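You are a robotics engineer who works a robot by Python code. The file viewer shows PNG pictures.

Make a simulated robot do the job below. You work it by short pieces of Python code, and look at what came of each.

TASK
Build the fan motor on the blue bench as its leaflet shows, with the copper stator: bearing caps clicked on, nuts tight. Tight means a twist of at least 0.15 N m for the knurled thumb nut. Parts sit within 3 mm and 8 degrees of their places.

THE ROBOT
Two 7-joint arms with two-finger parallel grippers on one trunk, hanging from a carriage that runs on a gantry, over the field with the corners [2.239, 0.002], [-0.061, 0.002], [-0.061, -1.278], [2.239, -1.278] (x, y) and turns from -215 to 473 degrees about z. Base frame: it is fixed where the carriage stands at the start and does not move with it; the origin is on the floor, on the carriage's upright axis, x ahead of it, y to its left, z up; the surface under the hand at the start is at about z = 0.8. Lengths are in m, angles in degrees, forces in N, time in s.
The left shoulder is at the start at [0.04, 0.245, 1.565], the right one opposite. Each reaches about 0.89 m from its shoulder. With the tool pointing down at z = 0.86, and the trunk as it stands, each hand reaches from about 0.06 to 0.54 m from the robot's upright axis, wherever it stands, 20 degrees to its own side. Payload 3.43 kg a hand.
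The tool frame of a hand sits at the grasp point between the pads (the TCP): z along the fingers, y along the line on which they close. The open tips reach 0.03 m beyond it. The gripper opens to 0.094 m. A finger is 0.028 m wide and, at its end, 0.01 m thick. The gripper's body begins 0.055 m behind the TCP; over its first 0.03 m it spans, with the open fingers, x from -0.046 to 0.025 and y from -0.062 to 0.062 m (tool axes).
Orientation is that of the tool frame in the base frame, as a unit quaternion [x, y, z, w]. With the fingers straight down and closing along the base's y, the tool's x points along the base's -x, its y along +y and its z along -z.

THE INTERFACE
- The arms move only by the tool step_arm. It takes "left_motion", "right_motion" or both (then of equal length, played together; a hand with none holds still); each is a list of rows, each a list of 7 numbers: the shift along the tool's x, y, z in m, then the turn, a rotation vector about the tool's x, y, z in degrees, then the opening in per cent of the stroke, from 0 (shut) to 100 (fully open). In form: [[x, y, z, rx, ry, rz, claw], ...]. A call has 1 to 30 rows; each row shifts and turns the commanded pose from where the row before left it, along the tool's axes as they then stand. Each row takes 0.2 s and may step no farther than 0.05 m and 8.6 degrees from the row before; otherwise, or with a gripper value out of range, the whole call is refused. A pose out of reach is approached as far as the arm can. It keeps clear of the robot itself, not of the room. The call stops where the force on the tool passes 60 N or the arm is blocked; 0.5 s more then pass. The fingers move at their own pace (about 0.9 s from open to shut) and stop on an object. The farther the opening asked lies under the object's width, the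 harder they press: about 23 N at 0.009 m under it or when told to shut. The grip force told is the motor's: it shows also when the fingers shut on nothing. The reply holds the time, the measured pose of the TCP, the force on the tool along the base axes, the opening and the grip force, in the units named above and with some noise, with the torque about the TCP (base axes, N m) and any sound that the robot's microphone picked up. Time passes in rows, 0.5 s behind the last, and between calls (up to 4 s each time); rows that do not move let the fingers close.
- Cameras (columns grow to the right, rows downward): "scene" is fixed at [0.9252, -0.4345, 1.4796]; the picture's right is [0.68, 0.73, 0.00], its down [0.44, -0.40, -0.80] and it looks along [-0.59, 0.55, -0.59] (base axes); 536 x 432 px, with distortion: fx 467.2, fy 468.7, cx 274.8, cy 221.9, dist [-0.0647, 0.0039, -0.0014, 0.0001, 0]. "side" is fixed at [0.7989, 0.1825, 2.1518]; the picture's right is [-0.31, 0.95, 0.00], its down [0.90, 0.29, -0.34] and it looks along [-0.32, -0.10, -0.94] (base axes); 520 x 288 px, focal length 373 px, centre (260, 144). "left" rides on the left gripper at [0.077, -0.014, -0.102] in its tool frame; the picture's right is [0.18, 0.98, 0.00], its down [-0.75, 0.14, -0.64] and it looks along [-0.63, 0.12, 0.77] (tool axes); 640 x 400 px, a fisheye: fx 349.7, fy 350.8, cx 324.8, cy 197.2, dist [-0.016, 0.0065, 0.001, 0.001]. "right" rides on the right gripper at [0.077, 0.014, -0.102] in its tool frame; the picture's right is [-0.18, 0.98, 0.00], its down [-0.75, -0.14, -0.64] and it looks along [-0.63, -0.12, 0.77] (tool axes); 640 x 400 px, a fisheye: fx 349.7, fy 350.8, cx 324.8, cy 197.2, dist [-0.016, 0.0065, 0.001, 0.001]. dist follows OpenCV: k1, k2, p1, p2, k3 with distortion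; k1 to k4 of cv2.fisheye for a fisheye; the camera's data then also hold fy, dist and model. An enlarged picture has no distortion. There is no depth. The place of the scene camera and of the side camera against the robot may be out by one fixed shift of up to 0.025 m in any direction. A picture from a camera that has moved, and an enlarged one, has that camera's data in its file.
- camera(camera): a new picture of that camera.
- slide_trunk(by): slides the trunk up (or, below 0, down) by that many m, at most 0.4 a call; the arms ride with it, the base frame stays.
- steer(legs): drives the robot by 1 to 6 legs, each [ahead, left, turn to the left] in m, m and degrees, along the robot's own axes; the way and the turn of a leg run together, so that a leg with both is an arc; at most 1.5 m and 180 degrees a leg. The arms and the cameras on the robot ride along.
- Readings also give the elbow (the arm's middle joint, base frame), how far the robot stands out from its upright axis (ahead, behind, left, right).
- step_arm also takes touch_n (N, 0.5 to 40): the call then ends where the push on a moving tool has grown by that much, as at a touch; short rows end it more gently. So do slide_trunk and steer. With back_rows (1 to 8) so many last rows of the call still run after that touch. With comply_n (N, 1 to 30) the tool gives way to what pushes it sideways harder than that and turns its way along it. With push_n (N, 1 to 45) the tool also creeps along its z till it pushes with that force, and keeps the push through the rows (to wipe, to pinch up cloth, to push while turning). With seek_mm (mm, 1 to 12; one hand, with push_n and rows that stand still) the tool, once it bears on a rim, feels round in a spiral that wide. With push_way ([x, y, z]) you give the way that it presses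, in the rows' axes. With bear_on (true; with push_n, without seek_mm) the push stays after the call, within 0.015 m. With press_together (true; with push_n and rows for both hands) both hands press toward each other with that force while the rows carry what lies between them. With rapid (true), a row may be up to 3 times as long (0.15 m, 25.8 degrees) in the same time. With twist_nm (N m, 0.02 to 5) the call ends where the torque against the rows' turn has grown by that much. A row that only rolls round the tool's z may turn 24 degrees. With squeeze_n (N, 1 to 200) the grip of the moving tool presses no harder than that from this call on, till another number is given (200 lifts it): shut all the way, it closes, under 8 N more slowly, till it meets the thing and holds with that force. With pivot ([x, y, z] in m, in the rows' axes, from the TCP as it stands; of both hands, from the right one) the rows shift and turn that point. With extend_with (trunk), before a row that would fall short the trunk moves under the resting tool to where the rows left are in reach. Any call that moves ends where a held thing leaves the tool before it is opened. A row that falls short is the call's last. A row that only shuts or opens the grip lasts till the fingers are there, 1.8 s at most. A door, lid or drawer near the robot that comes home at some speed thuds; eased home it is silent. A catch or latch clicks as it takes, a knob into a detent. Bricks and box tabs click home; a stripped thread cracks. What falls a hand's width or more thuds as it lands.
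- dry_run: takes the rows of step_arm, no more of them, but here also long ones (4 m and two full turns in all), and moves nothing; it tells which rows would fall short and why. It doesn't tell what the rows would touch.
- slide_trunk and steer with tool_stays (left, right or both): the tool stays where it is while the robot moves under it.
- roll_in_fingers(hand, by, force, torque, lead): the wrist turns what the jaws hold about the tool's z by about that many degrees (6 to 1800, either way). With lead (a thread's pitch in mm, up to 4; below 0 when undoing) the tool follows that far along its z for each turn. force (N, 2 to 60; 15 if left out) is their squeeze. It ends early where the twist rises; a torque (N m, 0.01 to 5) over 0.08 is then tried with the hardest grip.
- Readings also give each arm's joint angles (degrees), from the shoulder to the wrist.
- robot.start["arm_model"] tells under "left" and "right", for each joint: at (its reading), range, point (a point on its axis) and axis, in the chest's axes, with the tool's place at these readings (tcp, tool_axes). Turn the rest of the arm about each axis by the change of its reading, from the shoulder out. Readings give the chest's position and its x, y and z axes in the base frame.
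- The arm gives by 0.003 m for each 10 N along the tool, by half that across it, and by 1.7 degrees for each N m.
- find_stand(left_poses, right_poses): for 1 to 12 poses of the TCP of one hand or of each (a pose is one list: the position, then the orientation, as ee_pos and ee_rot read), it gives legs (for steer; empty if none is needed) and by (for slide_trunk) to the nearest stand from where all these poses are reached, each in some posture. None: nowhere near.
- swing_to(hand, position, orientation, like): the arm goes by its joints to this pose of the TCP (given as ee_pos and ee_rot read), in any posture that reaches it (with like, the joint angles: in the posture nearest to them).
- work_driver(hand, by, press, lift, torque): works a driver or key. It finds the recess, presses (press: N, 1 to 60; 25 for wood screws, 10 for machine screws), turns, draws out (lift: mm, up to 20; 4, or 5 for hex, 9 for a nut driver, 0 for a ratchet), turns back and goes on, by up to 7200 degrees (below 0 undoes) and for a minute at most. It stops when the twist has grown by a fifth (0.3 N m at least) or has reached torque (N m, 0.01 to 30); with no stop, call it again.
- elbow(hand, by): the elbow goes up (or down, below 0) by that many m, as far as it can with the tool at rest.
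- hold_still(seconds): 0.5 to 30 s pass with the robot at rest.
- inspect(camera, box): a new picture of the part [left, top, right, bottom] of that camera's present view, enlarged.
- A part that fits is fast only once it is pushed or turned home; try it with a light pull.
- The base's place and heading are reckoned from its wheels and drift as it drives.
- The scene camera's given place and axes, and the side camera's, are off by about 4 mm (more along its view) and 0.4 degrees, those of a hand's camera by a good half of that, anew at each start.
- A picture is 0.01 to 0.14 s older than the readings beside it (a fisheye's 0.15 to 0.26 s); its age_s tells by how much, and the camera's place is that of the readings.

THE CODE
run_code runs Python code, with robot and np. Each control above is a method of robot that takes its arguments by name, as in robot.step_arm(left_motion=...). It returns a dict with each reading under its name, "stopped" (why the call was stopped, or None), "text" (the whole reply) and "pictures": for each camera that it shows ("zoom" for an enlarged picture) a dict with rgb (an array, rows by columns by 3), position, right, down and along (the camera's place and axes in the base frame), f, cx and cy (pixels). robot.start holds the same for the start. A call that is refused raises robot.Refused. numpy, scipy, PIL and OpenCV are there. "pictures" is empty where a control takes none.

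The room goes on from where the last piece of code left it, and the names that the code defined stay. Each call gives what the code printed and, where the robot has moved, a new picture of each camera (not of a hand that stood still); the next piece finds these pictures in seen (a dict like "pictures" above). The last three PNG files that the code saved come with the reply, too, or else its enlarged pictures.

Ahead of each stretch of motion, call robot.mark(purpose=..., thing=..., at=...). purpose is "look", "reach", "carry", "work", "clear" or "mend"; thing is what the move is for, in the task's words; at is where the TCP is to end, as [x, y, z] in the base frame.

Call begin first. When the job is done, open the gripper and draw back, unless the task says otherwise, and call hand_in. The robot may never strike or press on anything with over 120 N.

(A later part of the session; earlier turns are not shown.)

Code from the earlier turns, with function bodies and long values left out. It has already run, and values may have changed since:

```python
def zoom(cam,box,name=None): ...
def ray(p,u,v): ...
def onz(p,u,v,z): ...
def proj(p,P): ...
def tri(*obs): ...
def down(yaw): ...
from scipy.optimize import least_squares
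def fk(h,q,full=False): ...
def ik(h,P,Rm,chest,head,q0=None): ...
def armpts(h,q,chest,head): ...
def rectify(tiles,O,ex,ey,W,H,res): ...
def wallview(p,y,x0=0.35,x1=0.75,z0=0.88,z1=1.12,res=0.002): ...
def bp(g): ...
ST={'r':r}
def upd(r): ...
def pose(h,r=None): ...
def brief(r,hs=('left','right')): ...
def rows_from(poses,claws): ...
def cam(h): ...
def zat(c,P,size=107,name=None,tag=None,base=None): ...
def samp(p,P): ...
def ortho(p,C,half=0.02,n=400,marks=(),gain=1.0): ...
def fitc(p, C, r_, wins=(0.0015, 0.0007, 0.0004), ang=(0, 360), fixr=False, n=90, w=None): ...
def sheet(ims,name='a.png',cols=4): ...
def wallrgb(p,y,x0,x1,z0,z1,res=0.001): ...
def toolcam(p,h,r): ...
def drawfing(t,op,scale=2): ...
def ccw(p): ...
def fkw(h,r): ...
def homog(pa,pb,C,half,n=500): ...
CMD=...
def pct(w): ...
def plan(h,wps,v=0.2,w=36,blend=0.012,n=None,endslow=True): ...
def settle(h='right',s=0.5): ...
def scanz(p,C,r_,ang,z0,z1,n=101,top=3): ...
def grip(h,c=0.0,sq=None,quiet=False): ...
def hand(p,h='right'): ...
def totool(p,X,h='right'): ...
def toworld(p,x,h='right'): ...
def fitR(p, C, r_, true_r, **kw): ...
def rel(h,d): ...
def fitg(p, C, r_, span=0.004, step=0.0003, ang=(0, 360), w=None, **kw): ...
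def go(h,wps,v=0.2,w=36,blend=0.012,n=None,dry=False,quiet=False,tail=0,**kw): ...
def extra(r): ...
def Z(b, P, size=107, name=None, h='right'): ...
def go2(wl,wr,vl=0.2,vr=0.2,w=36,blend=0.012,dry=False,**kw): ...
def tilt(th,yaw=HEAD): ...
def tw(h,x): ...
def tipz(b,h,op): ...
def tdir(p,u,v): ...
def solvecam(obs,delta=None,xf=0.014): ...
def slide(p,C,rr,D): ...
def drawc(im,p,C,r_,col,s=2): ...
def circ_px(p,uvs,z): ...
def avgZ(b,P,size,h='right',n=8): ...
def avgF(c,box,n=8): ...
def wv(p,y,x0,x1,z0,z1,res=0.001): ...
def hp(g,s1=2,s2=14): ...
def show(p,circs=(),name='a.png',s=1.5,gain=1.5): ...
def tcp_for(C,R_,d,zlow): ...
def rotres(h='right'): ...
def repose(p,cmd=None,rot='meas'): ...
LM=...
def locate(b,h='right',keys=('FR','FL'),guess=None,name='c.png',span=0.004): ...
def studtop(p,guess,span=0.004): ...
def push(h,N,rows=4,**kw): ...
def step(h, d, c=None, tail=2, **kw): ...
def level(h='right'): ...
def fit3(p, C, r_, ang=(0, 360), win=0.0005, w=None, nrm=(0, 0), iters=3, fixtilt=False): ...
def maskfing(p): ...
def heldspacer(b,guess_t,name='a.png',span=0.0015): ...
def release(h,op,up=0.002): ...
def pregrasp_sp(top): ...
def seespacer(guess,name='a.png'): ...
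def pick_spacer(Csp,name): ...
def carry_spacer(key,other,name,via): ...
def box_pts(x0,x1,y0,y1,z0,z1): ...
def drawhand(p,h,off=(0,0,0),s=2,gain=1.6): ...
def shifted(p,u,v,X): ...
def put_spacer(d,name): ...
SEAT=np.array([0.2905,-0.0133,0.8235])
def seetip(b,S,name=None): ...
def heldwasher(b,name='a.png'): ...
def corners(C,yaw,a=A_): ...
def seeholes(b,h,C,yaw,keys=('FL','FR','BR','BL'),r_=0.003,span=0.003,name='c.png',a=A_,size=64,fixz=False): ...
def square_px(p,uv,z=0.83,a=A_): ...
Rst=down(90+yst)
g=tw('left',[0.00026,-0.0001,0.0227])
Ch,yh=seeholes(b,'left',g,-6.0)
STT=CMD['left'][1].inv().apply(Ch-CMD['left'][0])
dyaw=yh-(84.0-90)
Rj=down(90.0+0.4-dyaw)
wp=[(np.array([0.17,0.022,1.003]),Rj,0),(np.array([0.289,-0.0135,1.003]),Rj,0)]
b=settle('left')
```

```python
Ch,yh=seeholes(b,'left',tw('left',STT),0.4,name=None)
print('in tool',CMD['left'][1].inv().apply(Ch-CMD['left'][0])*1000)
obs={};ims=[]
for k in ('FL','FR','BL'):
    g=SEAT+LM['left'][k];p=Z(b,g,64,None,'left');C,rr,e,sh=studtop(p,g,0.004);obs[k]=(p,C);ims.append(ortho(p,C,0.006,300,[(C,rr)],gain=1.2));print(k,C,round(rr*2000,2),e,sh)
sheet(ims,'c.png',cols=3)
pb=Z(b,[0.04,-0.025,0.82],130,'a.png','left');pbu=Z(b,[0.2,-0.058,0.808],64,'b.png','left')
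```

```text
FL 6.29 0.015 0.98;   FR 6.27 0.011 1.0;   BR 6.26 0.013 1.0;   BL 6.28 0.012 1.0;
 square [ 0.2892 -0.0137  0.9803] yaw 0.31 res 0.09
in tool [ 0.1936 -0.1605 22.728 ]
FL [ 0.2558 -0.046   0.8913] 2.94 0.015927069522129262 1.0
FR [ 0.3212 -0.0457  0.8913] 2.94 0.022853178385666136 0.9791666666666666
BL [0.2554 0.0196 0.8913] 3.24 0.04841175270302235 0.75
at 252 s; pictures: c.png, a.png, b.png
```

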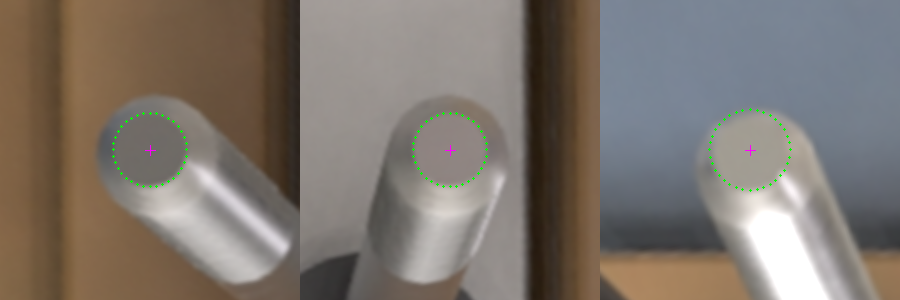

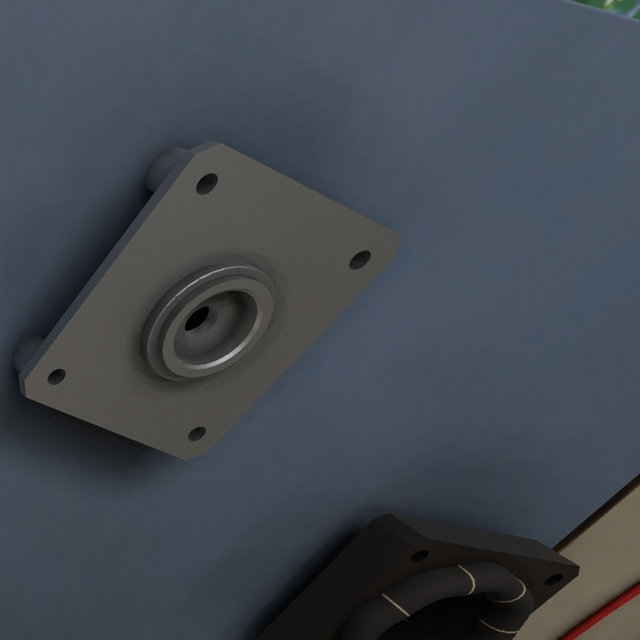

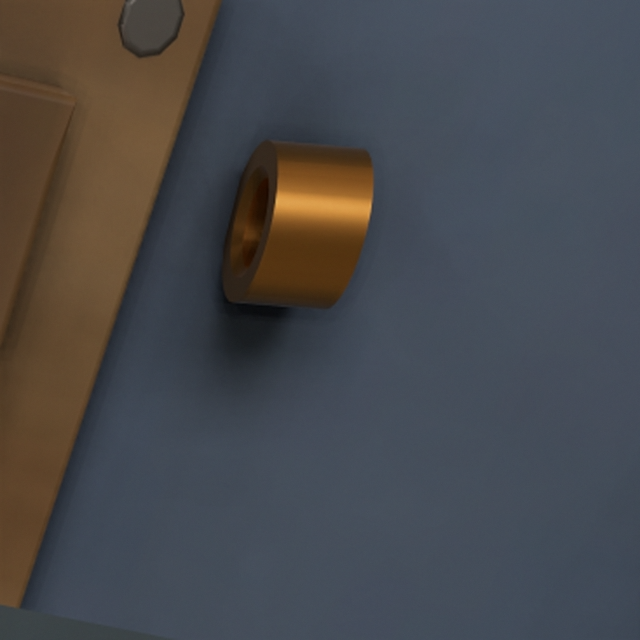

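```python
PB_=pb;PBU_=pbu;BHI=b
def fitstuds(b,h,keys,S=None,name='c.png',span=0.003):
    S=SEAT if S is None else S;obs={};ims=[]
    for k in keys:
        g=S+LM[h][k];p=Z(b,g,64,None,h);C,rr,e,sh=studtop(p,g,span);obs[k]=C;o=p['position'];ims.append(ortho(p,C,0.006,300,[(C,rr)],gain=1.2));print('  ',k,C,round(rr*2000,2),round(e,3),round(sh,2))
    if name: sheet(ims,name,cols=len(ims))
    def f(x):
        cs=corners(x[:3],x[3]);out=[]
        for k,c in obs.items(): out+=list((o+(c-o)*(x[2]-o[2])/(c[2]-o[2])-cs[k])[:2]*1000)
        return out+[(x[2]-S[2]-0.0678)*100]
    s=least_squares(f,np.r_[S+[0,0,0.0678],0],x_scale=[1e-3]*3+[1]);print(' studs square',s.x[:3],'yaw %.2f'%s.x[3],'res',np.abs(s.fun).max().round(2))
    return s.x[:3],s.x[3]
go('left',[(np.array([0.2882,-0.0129,0.980]),Rj,0)],v=0.08)
b=settle('left');show(b,name='a.png',s=2)
Ch,yh=seeholes(b,'left',tw('left',STT),0.3,name=None)
Cs,ys=fitstuds(b,'left',('FL','FR'),S=np.array([0.2883,-0.013,0.8235]))
print('delta',(Cs-Ch)*1000,ys-yh,rotres('left'))
```

```text
t=253.7 left   cmd [ 0.2882 -0.0129  0.98  ] read-cmd [2.7 0.  0.4] rot [-0.1  0.1  0. ] F [0.3, 0.4, -6.6] open 0.082 23.3
 settle#69 tcp [ 0.2908 -0.0127  0.9807] F [-0.14, 0.12, -7.31] cam in tool(read) [  75.906   -14.2339 -102.3133] (cmd) [  75.5645  -17.0159 -103.1   ]
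   FL 6.28 0.013 1.0;   FR 6.27 0.011 1.0;   BR 6.26 0.014 1.0;   BL 6.28 0.012 1.0;
 square [ 0.2884 -0.0131  0.9573] yaw 0.31 res 0.08
   FL [ 0.2546 -0.0456  0.8913] 2.93 0.011 1.0
   FR [ 0.3199 -0.0453  0.8913] 2.93 0.019 1.0
 studs square [ 0.2871 -0.0127  0.8912] yaw 0.30 res 0.01
delta [ -1.3146   0.3852 -66.0499] -0.008291042743861554 (array([-0.08,  0.08,  0.03]), array([ 0.11, -0.11, -0.15]))
at 254 s; pictures: scene, left, side, a.png, c.png
```

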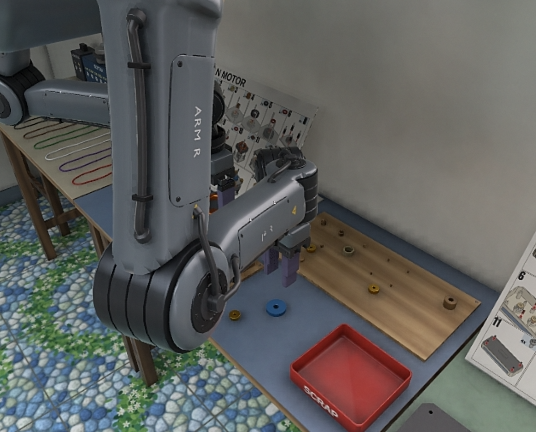

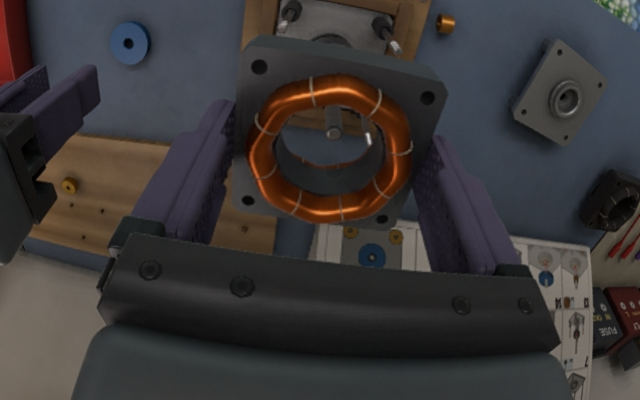

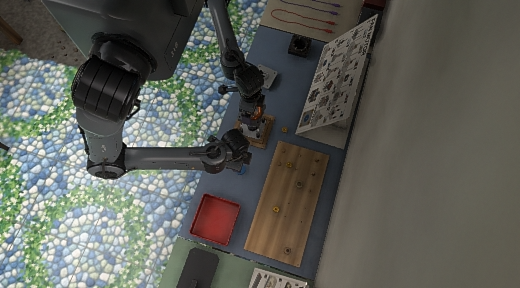

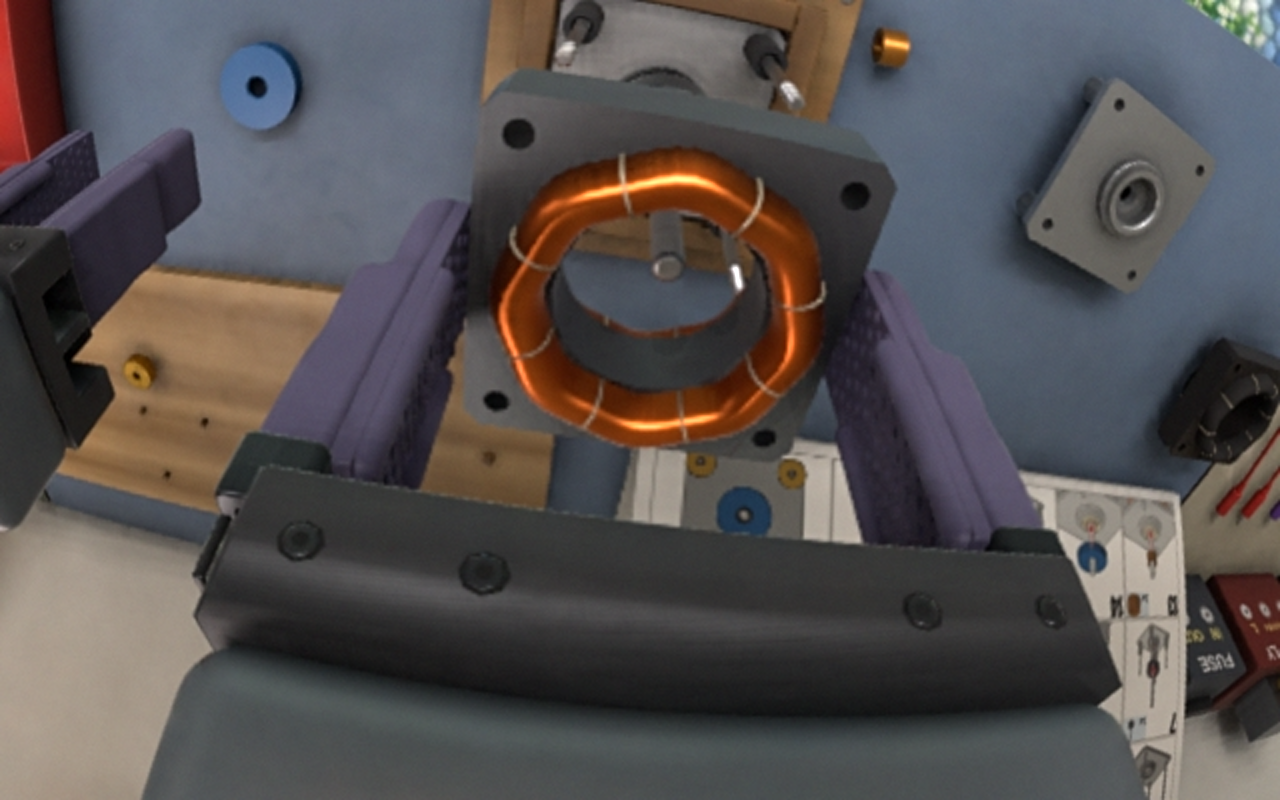

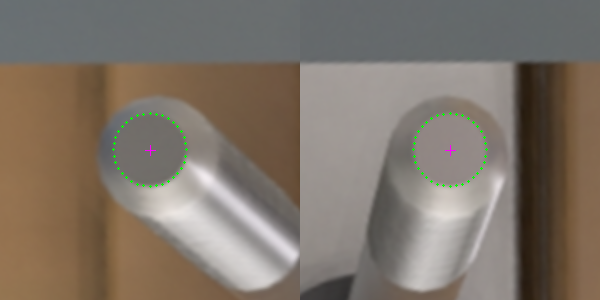

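```python
def tipL(b,g,h='left',span=0.003,r_=0.003):
    p=Z(b,g,64,None,h);c,rr,e,sh=fitg(p,g,r_,span=span,step=0.00025,wins=(0.0005,0.00025))
    print('  tip',c,round(rr*2000,2),round(e,3),round(sh,2));return c,ortho(p,c,0.008,300,[(c,rr)],gain=1.4),p
tp,im,p=tipL(b,Cs+[-0.0012,-0.0004,0.0502]);print('tip-studs',(tp-Cs)*1000)
TIP_S=tp-Cs
pb2=Z(b,[0.07,-0.025,0.82],130,None,'left');pbu2=Z(b,[0.2,-0.058,0.808],64,None,'left')
go('left',[(np.array([0.2874,-0.0126,0.941]),Rj,0)],v=0.07)
b=settle('left');show(b,name='a.png',s=2)
tp2,im2,p=tipL(b,tp)
Ch,yh=seeholes(b,'left',tw('left',STT),0.3,name=None)
print('delta',(tp2-TIP_S-Ch)*1000,rotres('left'));sheet([im,im2],'c.png',2)
```

```text
tip [ 0.2861 -0.0134  0.9414] 5.92 0.025 0.72
tip-studs [-0.993  -0.6667 50.2   ]
t=255.6 left   cmd [ 0.2874 -0.0126  0.941 ] read-cmd [1.4 0.2 1.1] rot [-0.1  0.1 -0.1] F [-0.3, -0.1, -7.7] open 0.082 22.7
 settle#70 tcp [ 0.2887 -0.0124  0.9422] F [0.25, -0.14, -7.28] cam in tool(read) [  76.3093  -14.8315 -102.8136] (cmd) [  75.9619  -16.3144 -104.1   ]
  tip [ 0.2868 -0.014   0.9414] 6.21 0.089 0.64
   FL 6.28 0.014 0.98;   FR 6.27 0.01 1.0;   BR 6.26 0.014 1.0;   BL 6.28 0.015 1.0;
 square [ 0.2876 -0.0128  0.9183] yaw 0.30 res 0.1
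delta [  0.2096  -0.51   -27.0746] (array([-0.08,  0.08,  0.03]), array([ 0.16,  0.01, -0.12]))
at 256 s; pictures: scene, left, side, a.png, c.png
```

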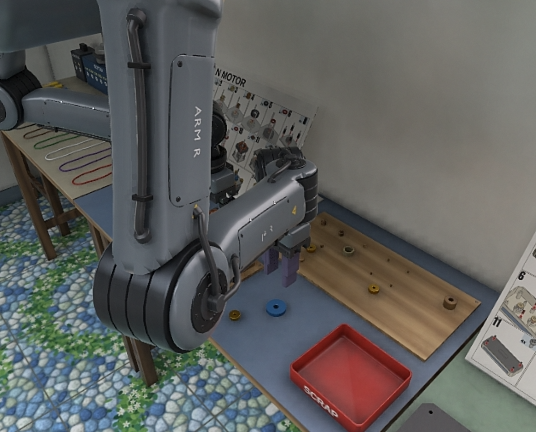

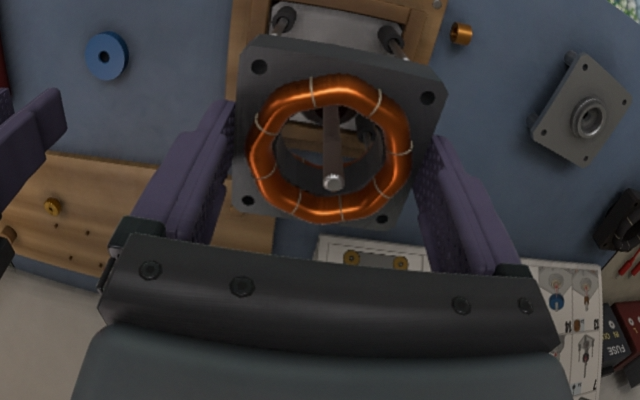

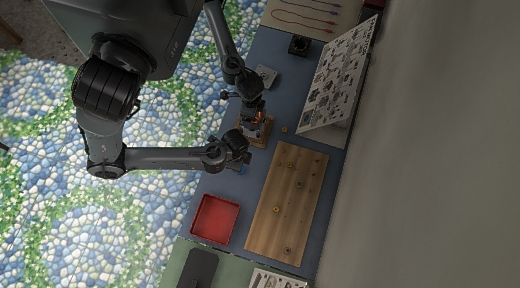

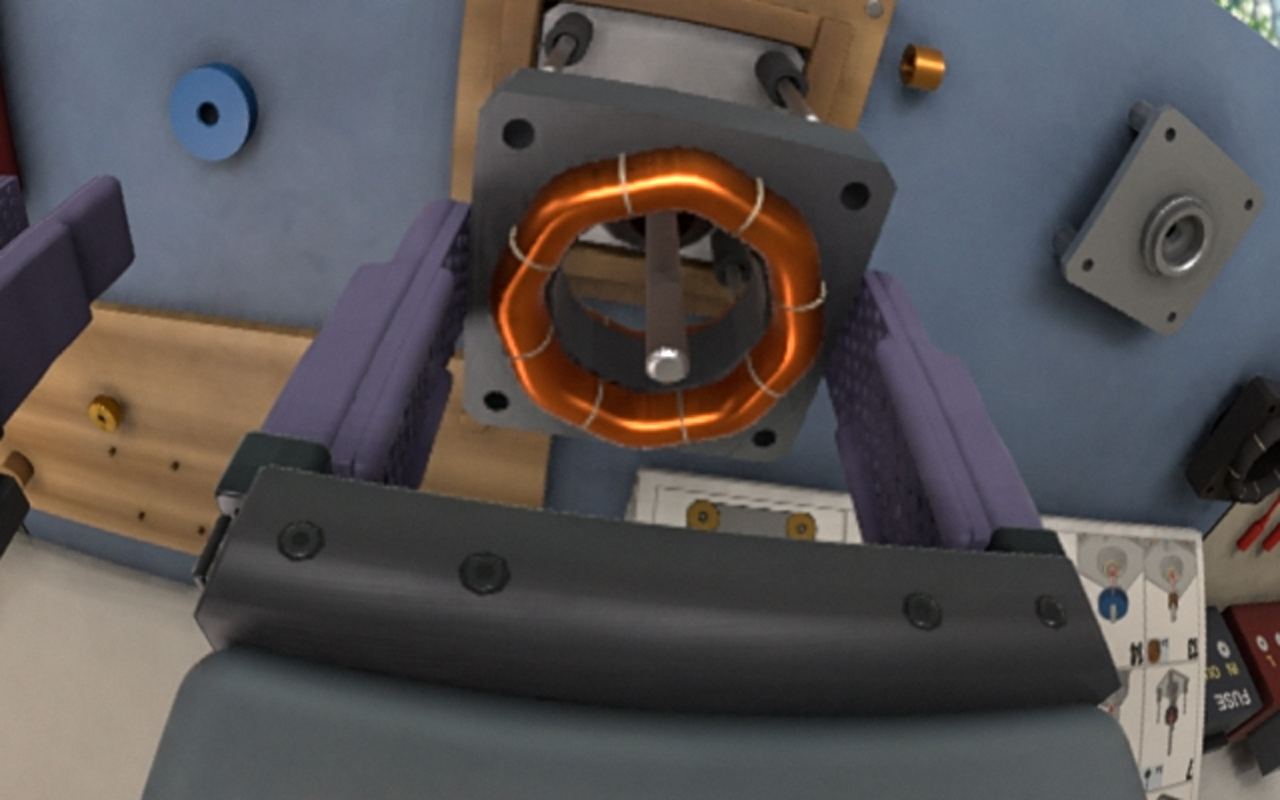

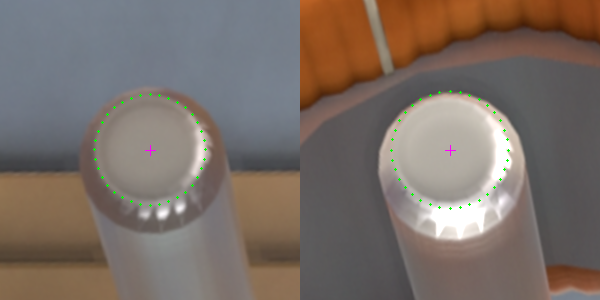

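```python
pb3=Z(b,[0.07,-0.025,0.82],140,None,'left');pbu3=Z(b,[0.2,-0.058,0.808],64,None,'left')
go('left',[(np.array([0.2876,-0.0128,0.905]),Rj,0)],v=0.025,touch_n=5,tail=2)
print(ST['r'].get('left_mean force'),ST['r']['left_ft_torque'])
```

```text
t=258.6 left   cmd [ 0.2876 -0.0128  0.905 ] read-cmd [-0.1 -1.   2.2] rot [-0.1  0.1  0. ] F [0.4, 0.6, -7.4] open 0.082 22.7
[-0.27, 0.11, -7.19] [-0.01, -0.03, -0.02]
at 259 s; pictures: scene, left, side, 701_zoom.png, 702_zoom.png
```

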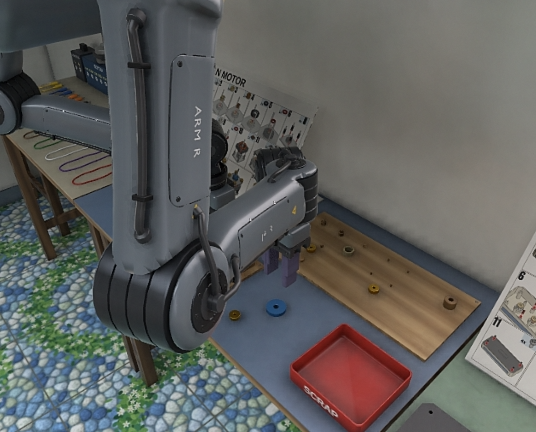

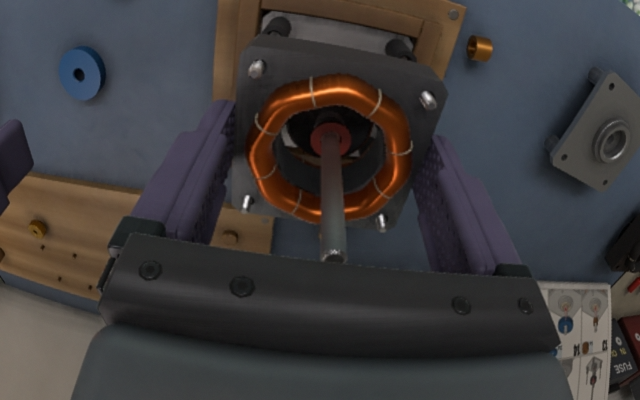

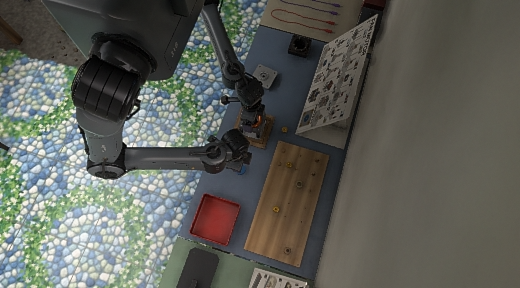

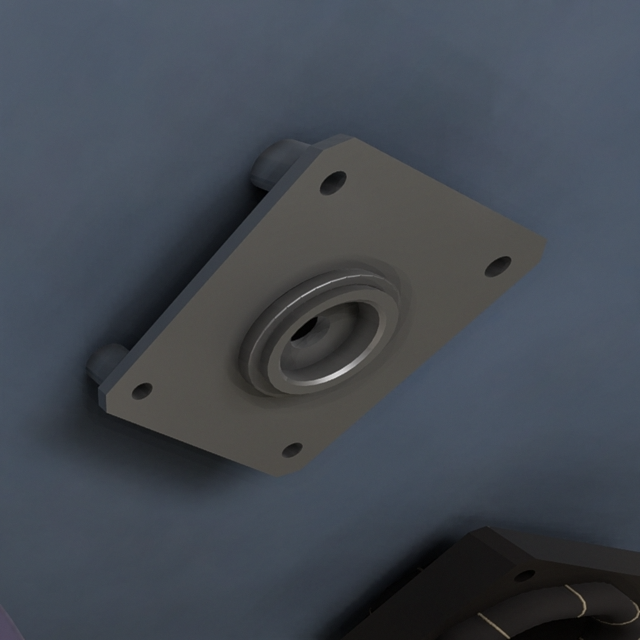

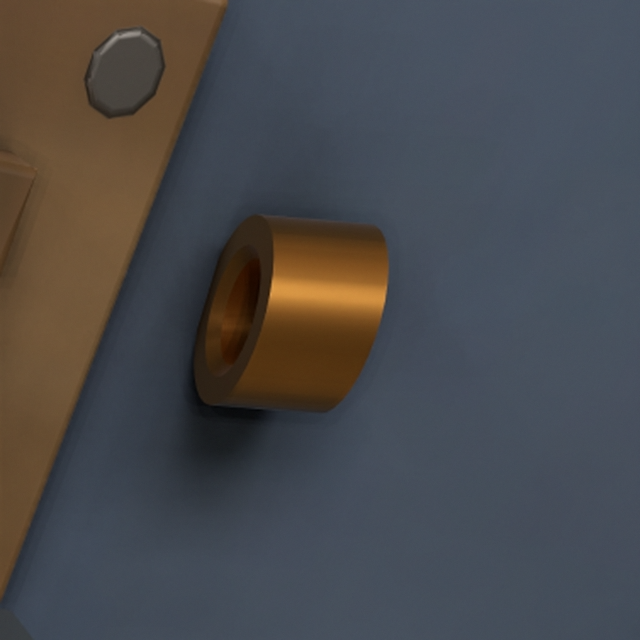

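```python
go('left',[(np.array([0.2878,-0.0128,0.8875]),Rj,0)],v=0.02,touch_n=3,tail=2)
print(ST['r'].get('left_mean force'),ST['r']['left_ft_torque'])
b=settle('left');show(b,name='a.png',s=2)
Cs2,ys2=fitstuds(b,'left',('FL','FR','BR','BL'),S=np.array([0.2878,-0.013,0.8235]))
print('stator top below stud tips',(Cs2[2]-tw('left',STT)[2])*1000)
```

```text
t=260.0 left STOP: stopped in row 4 (left hand): the force on the tool changed by as much as was asked; the commanded pose now lies on the row's line, as far along as the tool got cmd [ 0.2877 -0.0128  0.8993] read-cmd [ 0.6  0.  -0. ] rot [-0.1  0.1  0. ] F [0.0, -0.5, -7.4] open 0.082 23.1
None [0.02, 0.01, -0.01]
 settle#71 tcp [ 0.2882 -0.0129  0.8993] F [0.44, 0.08, -7.55] cam in tool(read) [  75.4038  -13.1336 -104.0125] (cmd) [  75.3526  -13.8516 -104.0941]
   FL [ 0.2562 -0.0464  0.8913] 3.13 0.063 0.85
   FR [ 0.3215 -0.0462  0.8913] 2.91 0.008 1.0
   BR [0.321  0.0188 0.8913] 2.92 0.016 0.98
   BL [0.2559 0.0186 0.8913] 2.95 0.019 0.88
 studs square [ 0.2886 -0.0134  0.8908] yaw 0.25 res 0.1
stator top below stud tips 14.305809711938732
at 261 s; pictures: scene, left, side, a.png, c.png
```

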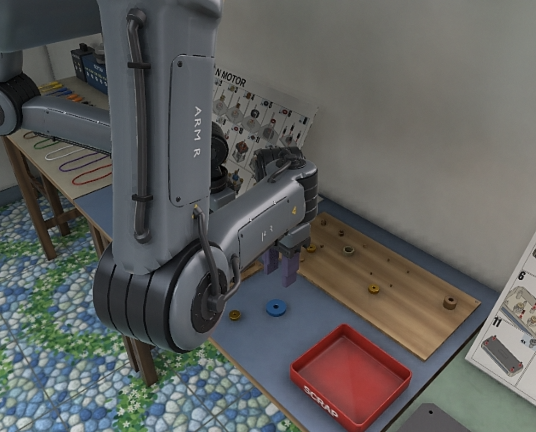

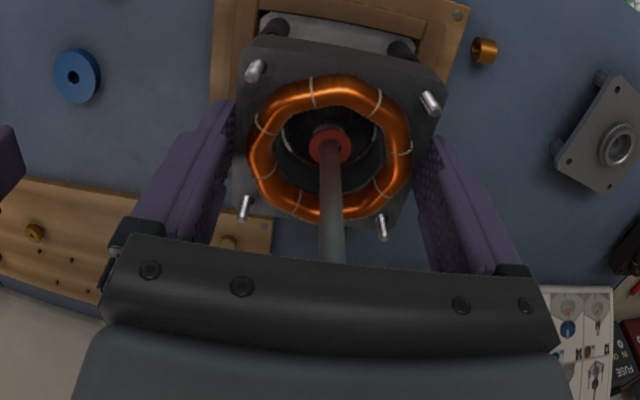

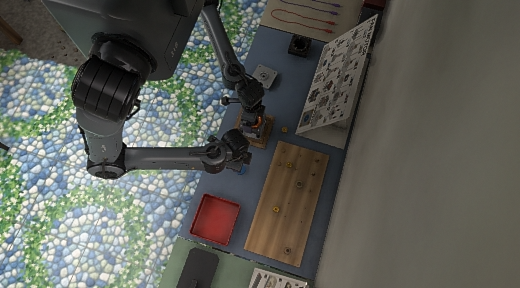

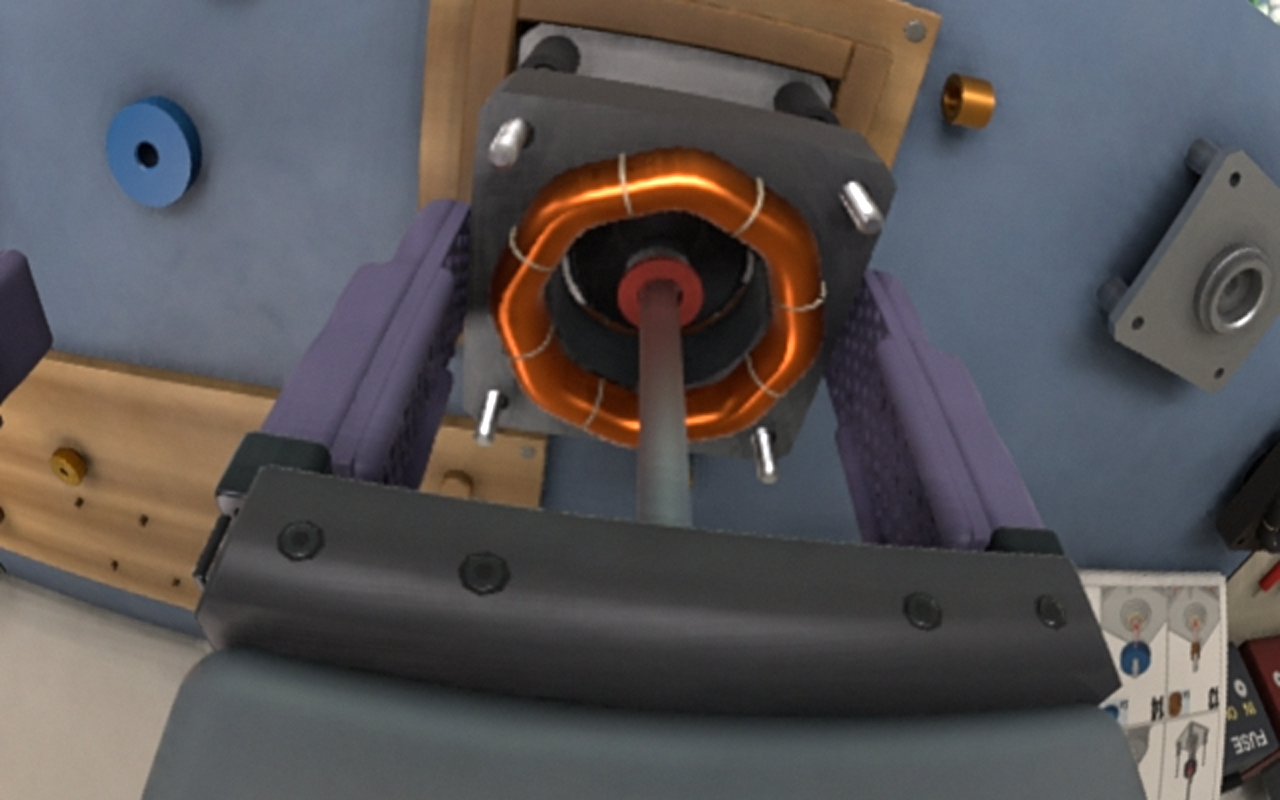

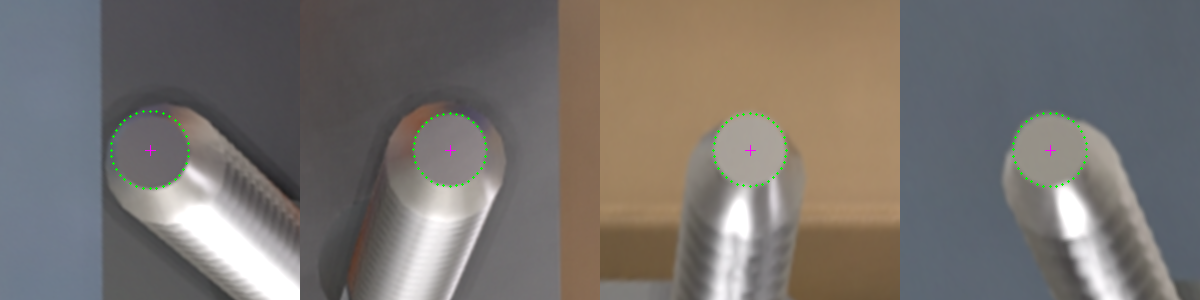

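```python
go('left',[(np.array([0.2880,-0.0131,0.8875]),Rj,0)],v=0.015,touch_n=5,tail=2)
print(ST['r'].get('left_mean force'),ST['r']['left_ft_torque'])
b=settle('left');show(b,name='a.png',s=2)
Cs2,ys2=fitstuds(b,'left',('FL','FR','BR','BL'),S=np.array([0.2885,-0.013,0.8235]))
print('stator top below stud tips',(Cs2[2]-tw('left',STT)[2])*1000)
```

```text
t=262.3 left   cmd [ 0.288  -0.0131  0.8875] read-cmd [ 0.2 -0.8  0.2] rot [-0.1  0.1 -0.1] F [0.6, 0.3, -6.5] open 0.082 23.2
[0.09, 0.05, -6.93] [0.01, -0.04, -0.04]
 settle#72 tcp [ 0.2883 -0.0139  0.8878] F [-0.38, 0.25, -6.9] cam in tool(read) [  75.4154  -16.1347 -103.2167] (cmd) [  76.063   -16.6141 -103.6   ]
   FL [ 0.2566 -0.0458  0.8913] 3.02 0.033 0.9
   FR [ 0.3214 -0.0456  0.8913] 2.89 0.009 1.0
   BR [0.321  0.0191 0.8913] 2.9 0.013 1.0
   BL [0.2562 0.019  0.8913] 2.91 0.021 0.92
 studs square [ 0.2887 -0.0126  0.8904] yaw 0.24 res 0.1
stator top below stud tips 25.723698109998306
at 263 s; pictures: scene, left, side, a.png, c.png
```

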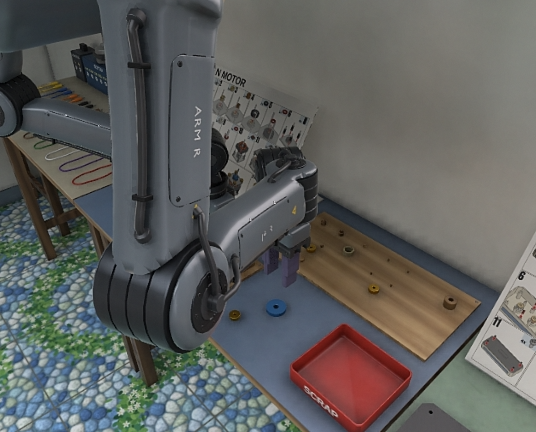

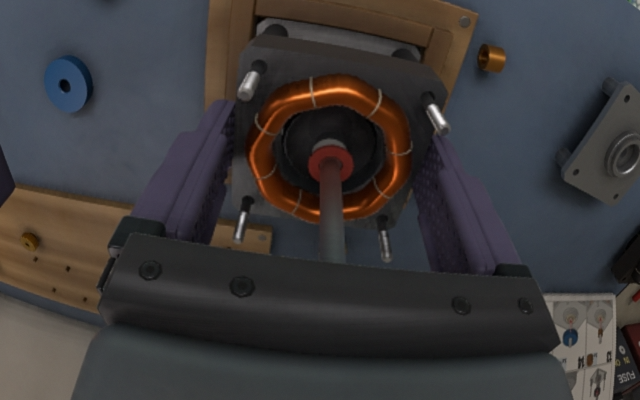

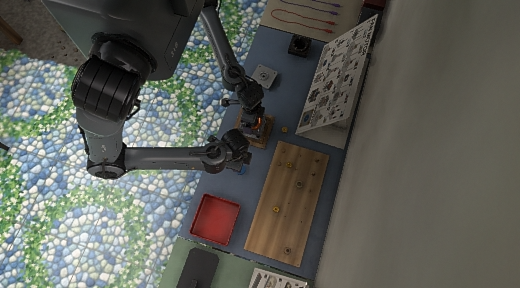

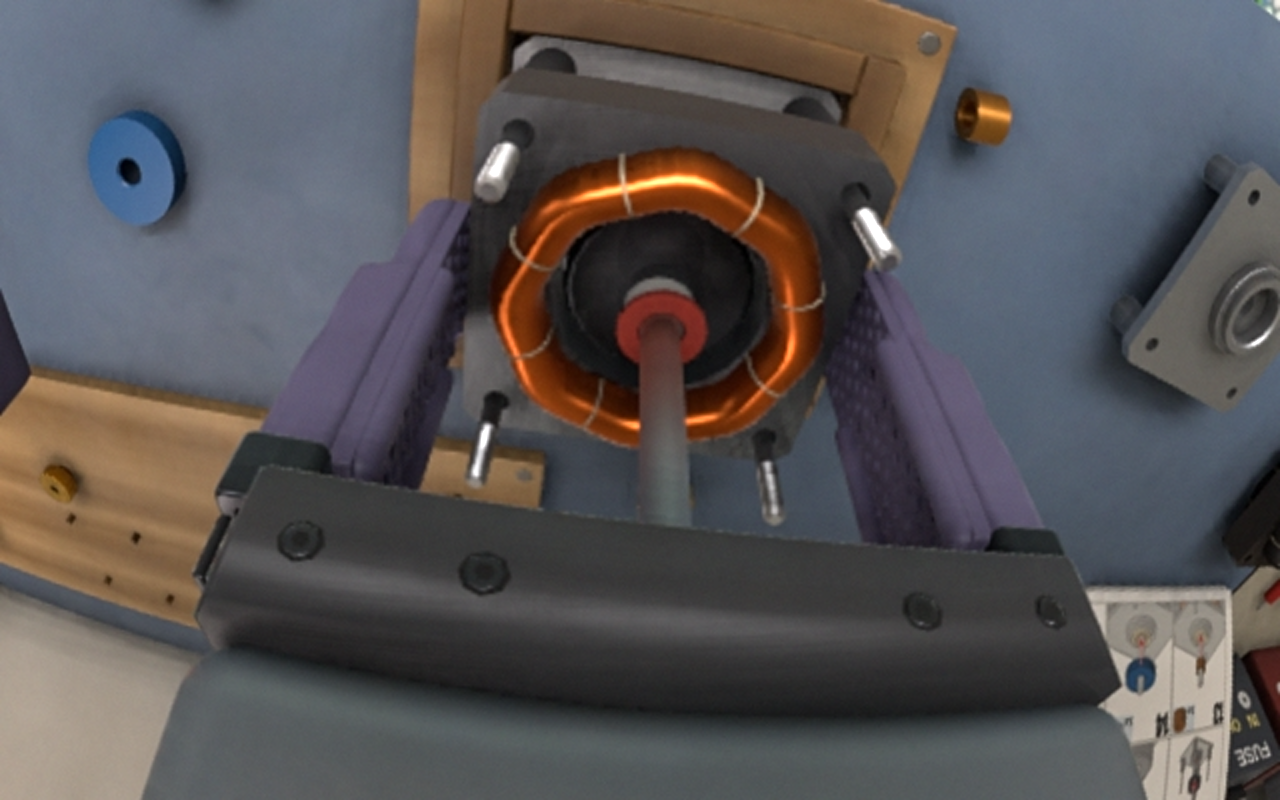

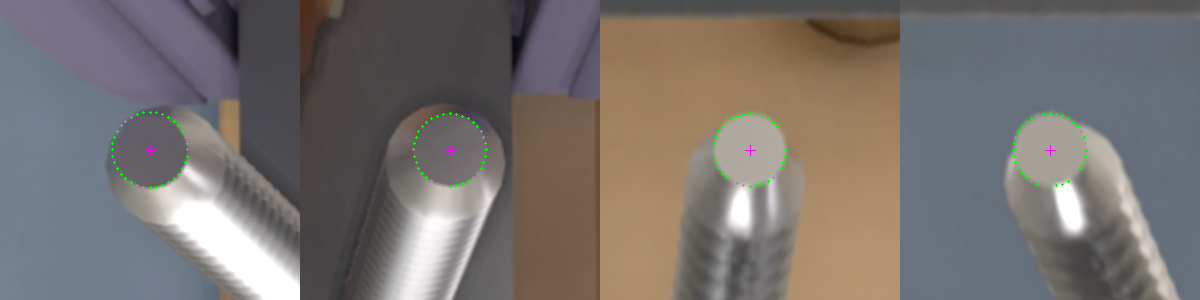

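```python
go('left',[(np.array([0.2881,-0.0130,0.880]),Rj,0)],v=0.008,touch_n=4,tail=2)
b=settle('left');show(b,name='a.png',s=2);print(ST['r']['left_ft_torque'])
Cs2,ys2=fitstuds(b,'left',('FL','FR','BR','BL'),S=np.array([0.2885,-0.013,0.8235]),name=None)
print('stator top below stud tips',(Cs2[2]-tw('left',STT)[2])*1000)
pr=robot.camera(camera='right')['pictures']['right'];zoom('right',[480,0,640,160],'b.png')
```

```text
t=264.4 left STOP: stopped in row 5 (left hand): the force on the tool changed by as much as was asked; the commanded pose now lies on the row's line, as far along as the tool got cmd [ 0.288  -0.0131  0.8862] read-cmd [0.3 0.3 0. ] rot [-0.1  0.1  0. ] F [0.7, -0.6, -6.1] open 0.082 23.0
 settle#73 tcp [ 0.2884 -0.0128  0.8862] F [0.02, -0.43, -6.75] cam in tool(read) [  77.111   -15.4289 -102.2133] (cmd) [  76.6782  -15.9942 -102.314 ]
[0.02, -0.01, 0.01]
   FL [ 0.256  -0.0458  0.8913] 3.06 0.038 0.9
   FR [ 0.3215 -0.0455  0.8913] 2.92 0.01 1.0
   BR [0.3211 0.0198 0.8913] 2.94 0.011 1.0
   BL [0.2557 0.0196 0.8913] 2.96 0.026 0.92
 studs square [ 0.2886 -0.013   0.8914] yaw 0.27 res 0.08
stator top below stud tips 27.998570211472785
at 265 s; pictures: scene, side, a.png, b.png
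```

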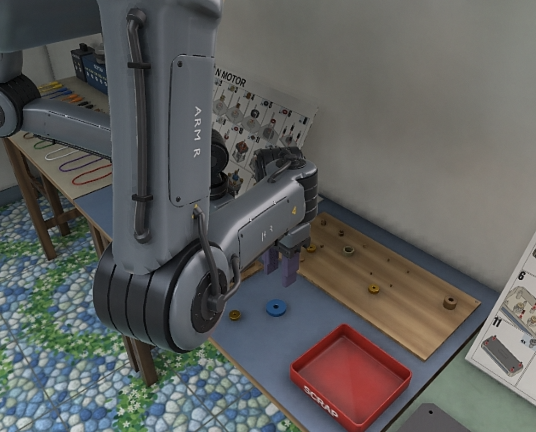

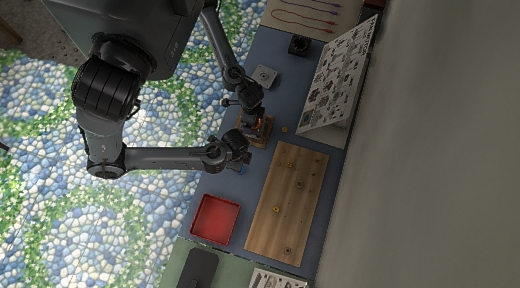

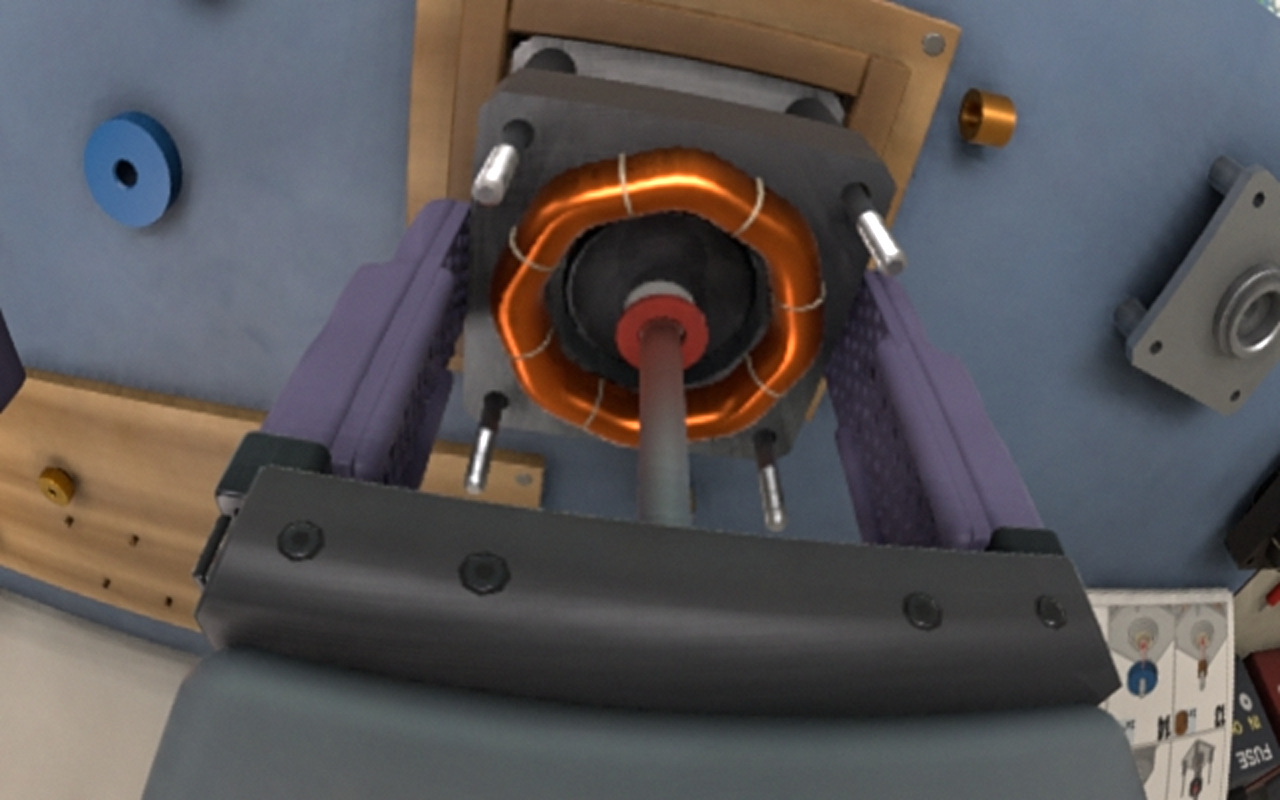

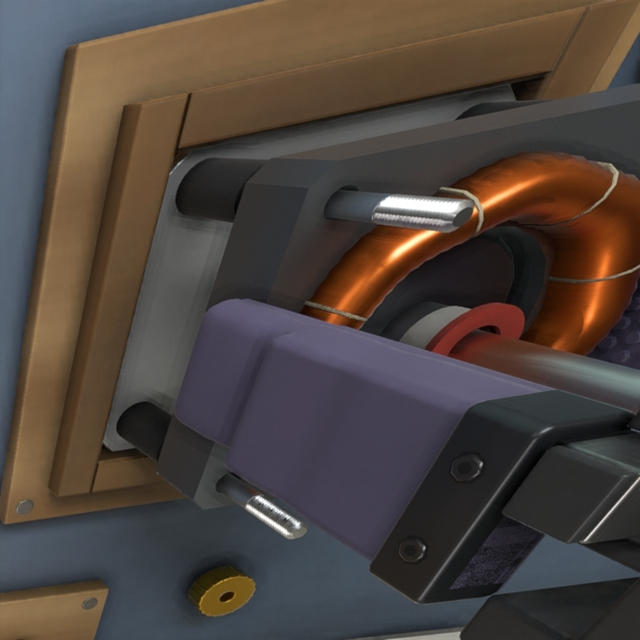

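```python
robot.mark(purpose='clear',thing='copper stator',at=[0.288,-0.013,0.887])
r=grip('left',100)
b=settle('left');show(b,name='a.png',s=2)
Cs2,ys2=fitstuds(b,'left',('FL','FR','BR','BL'),S=np.array([0.2885,-0.013,0.8235]),name=None)
cs=corners([0.2886,-0.013,0.8605],0.3)
ims=[ortho(Z(b,cs[k],64,None,'left'),cs[k],0.01,300,[(cs[k],0.00314)],gain=2) for k in ('FL','FR','BR','BL')]
sheet(ims,'c.png',4)
print(square_px(pb3,{'FR':(333,183),'FL':(498,266),'BL':(292,450),'BR':(142,391)},0.82))
print(square_px(PB_,{'FR':(207,183),'FL':(360,260),'BL':(197,433),'BR':(57,376)},0.82))
```

```text
t=265.7 stopped=None
 left pos [0.2885, -0.0127, 0.8863] rot [0.709, -0.706, 0.0, 0.001] F [0.5, -0.2, -0.6] T [0.01, -0.01, -0.02] open 0.0940 grip 0.0 q [-12.4, 9.1, -48.7, 95.8, 21.2, -80.3, 27.9]
 > left joints allow a turn about the tool's z of: [360.0, -100.0]
 settle#74 tcp [ 0.2884 -0.0128  0.8862] F [0.16, 0.39, 0.07] cam in tool(read) [  77.111   -15.4289 -102.2133] (cmd) [  76.6782  -15.9942 -102.314 ]
   FL [ 0.256  -0.0458  0.8913] 3.05 0.038 0.94
   FR [ 0.3215 -0.0456  0.8913] 2.92 0.012 0.98
   BR [0.3211 0.0198 0.8913] 2.93 0.018 0.98
   BL [0.2556 0.0196 0.8913] 2.96 0.02 0.94
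 studs square [ 0.2885 -0.013   0.8913] yaw 0.28 res 0.08
[ 0.0709 -0.039   0.8248 -8.8433] 0.0890176380541445
(array([ 0.0709, -0.039 ,  0.8248]), np.float64(-8.843297413917444))
[ 0.0712 -0.0389  0.8247 -8.9868] 0.19812238231740886
(array([ 0.0712, -0.0389,  0.8247]), np.float64(-8.986770295070697))
at 266 s; pictures: scene, left, side, a.png, c.png
```

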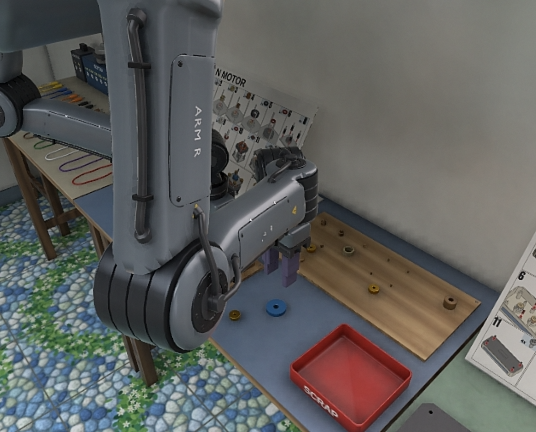

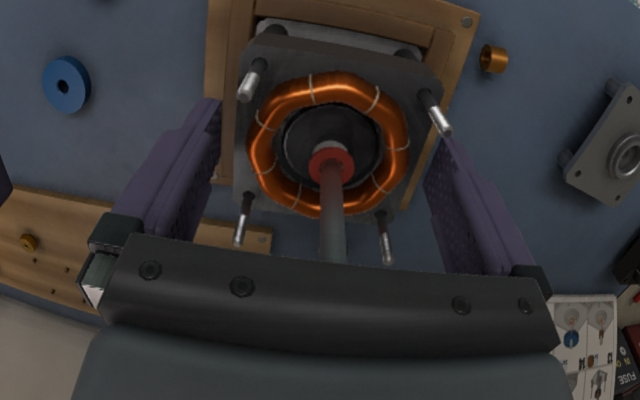

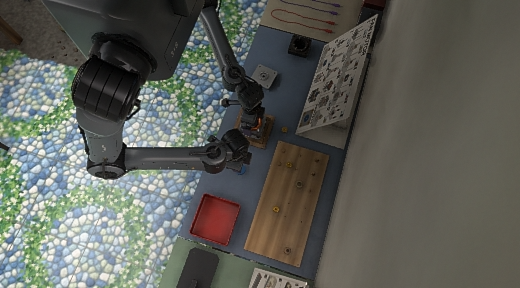

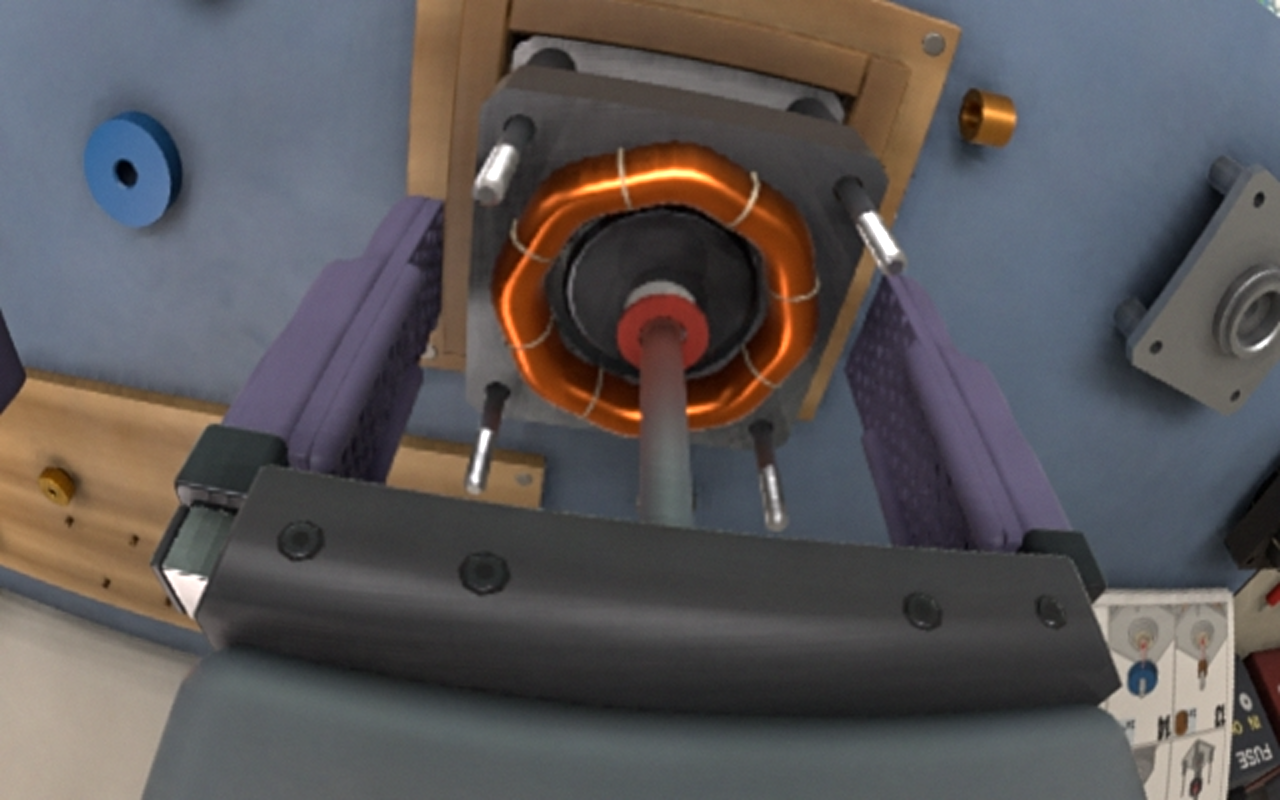

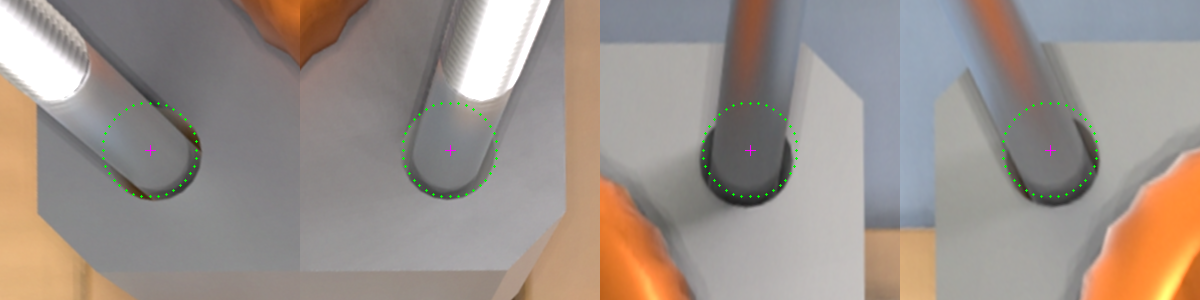

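```python
STUDC=np.array([0.2886,-0.013,0.8913]);JYAW=0.28
Rb=down(90-8.9);Cb=np.array([0.071,-0.039,0.8248])
robot.mark(purpose='reach',thing='top bracket',at=[0.071,-0.039,0.845])
wp=[(np.array([0.288,-0.016,0.935]),Rj,100),(np.array([0.275,-0.036,0.985]),Rj,100),(np.array([0.20,-0.04,0.98]),Rj,100),(np.array([0.085,-0.039,0.91]),Rb,100),(np.array([0.071,-0.039,0.875]),Rb,100)]
go('left',wp,v=0.18,blend=0.015)
b=settle('left');show(b,name='a.png',s=2)
Cb2,yb2=seeholes(b,'left',Cb,-8.9,r_=0.003)
```

```text
t=269.1 left   cmd [ 0.071 -0.039  0.875] read-cmd [0.8 2.3 0.5] rot [-0.1  0.2 -0. ] F [-0.5, 0.2, 0.4] open 0.094 0.1
 settle#75 tcp [ 0.0719 -0.0368  0.8756] F [-0.24, -0.2, -0.32] cam in tool(read) [  76.1066  -15.2698 -102.2374] (cmd) [  73.4222  -16.5585 -103.    ]
   FL 6.06 0.013 1.0;   FR 6.03 0.012 1.0;   BR 6.02 0.015 1.0;   BL 6.04 0.01 1.0;
 square [ 0.0686 -0.0397  0.8239] yaw -8.82 res 0.09
at 270 s; pictures: scene, left, side, a.png, c.png
```

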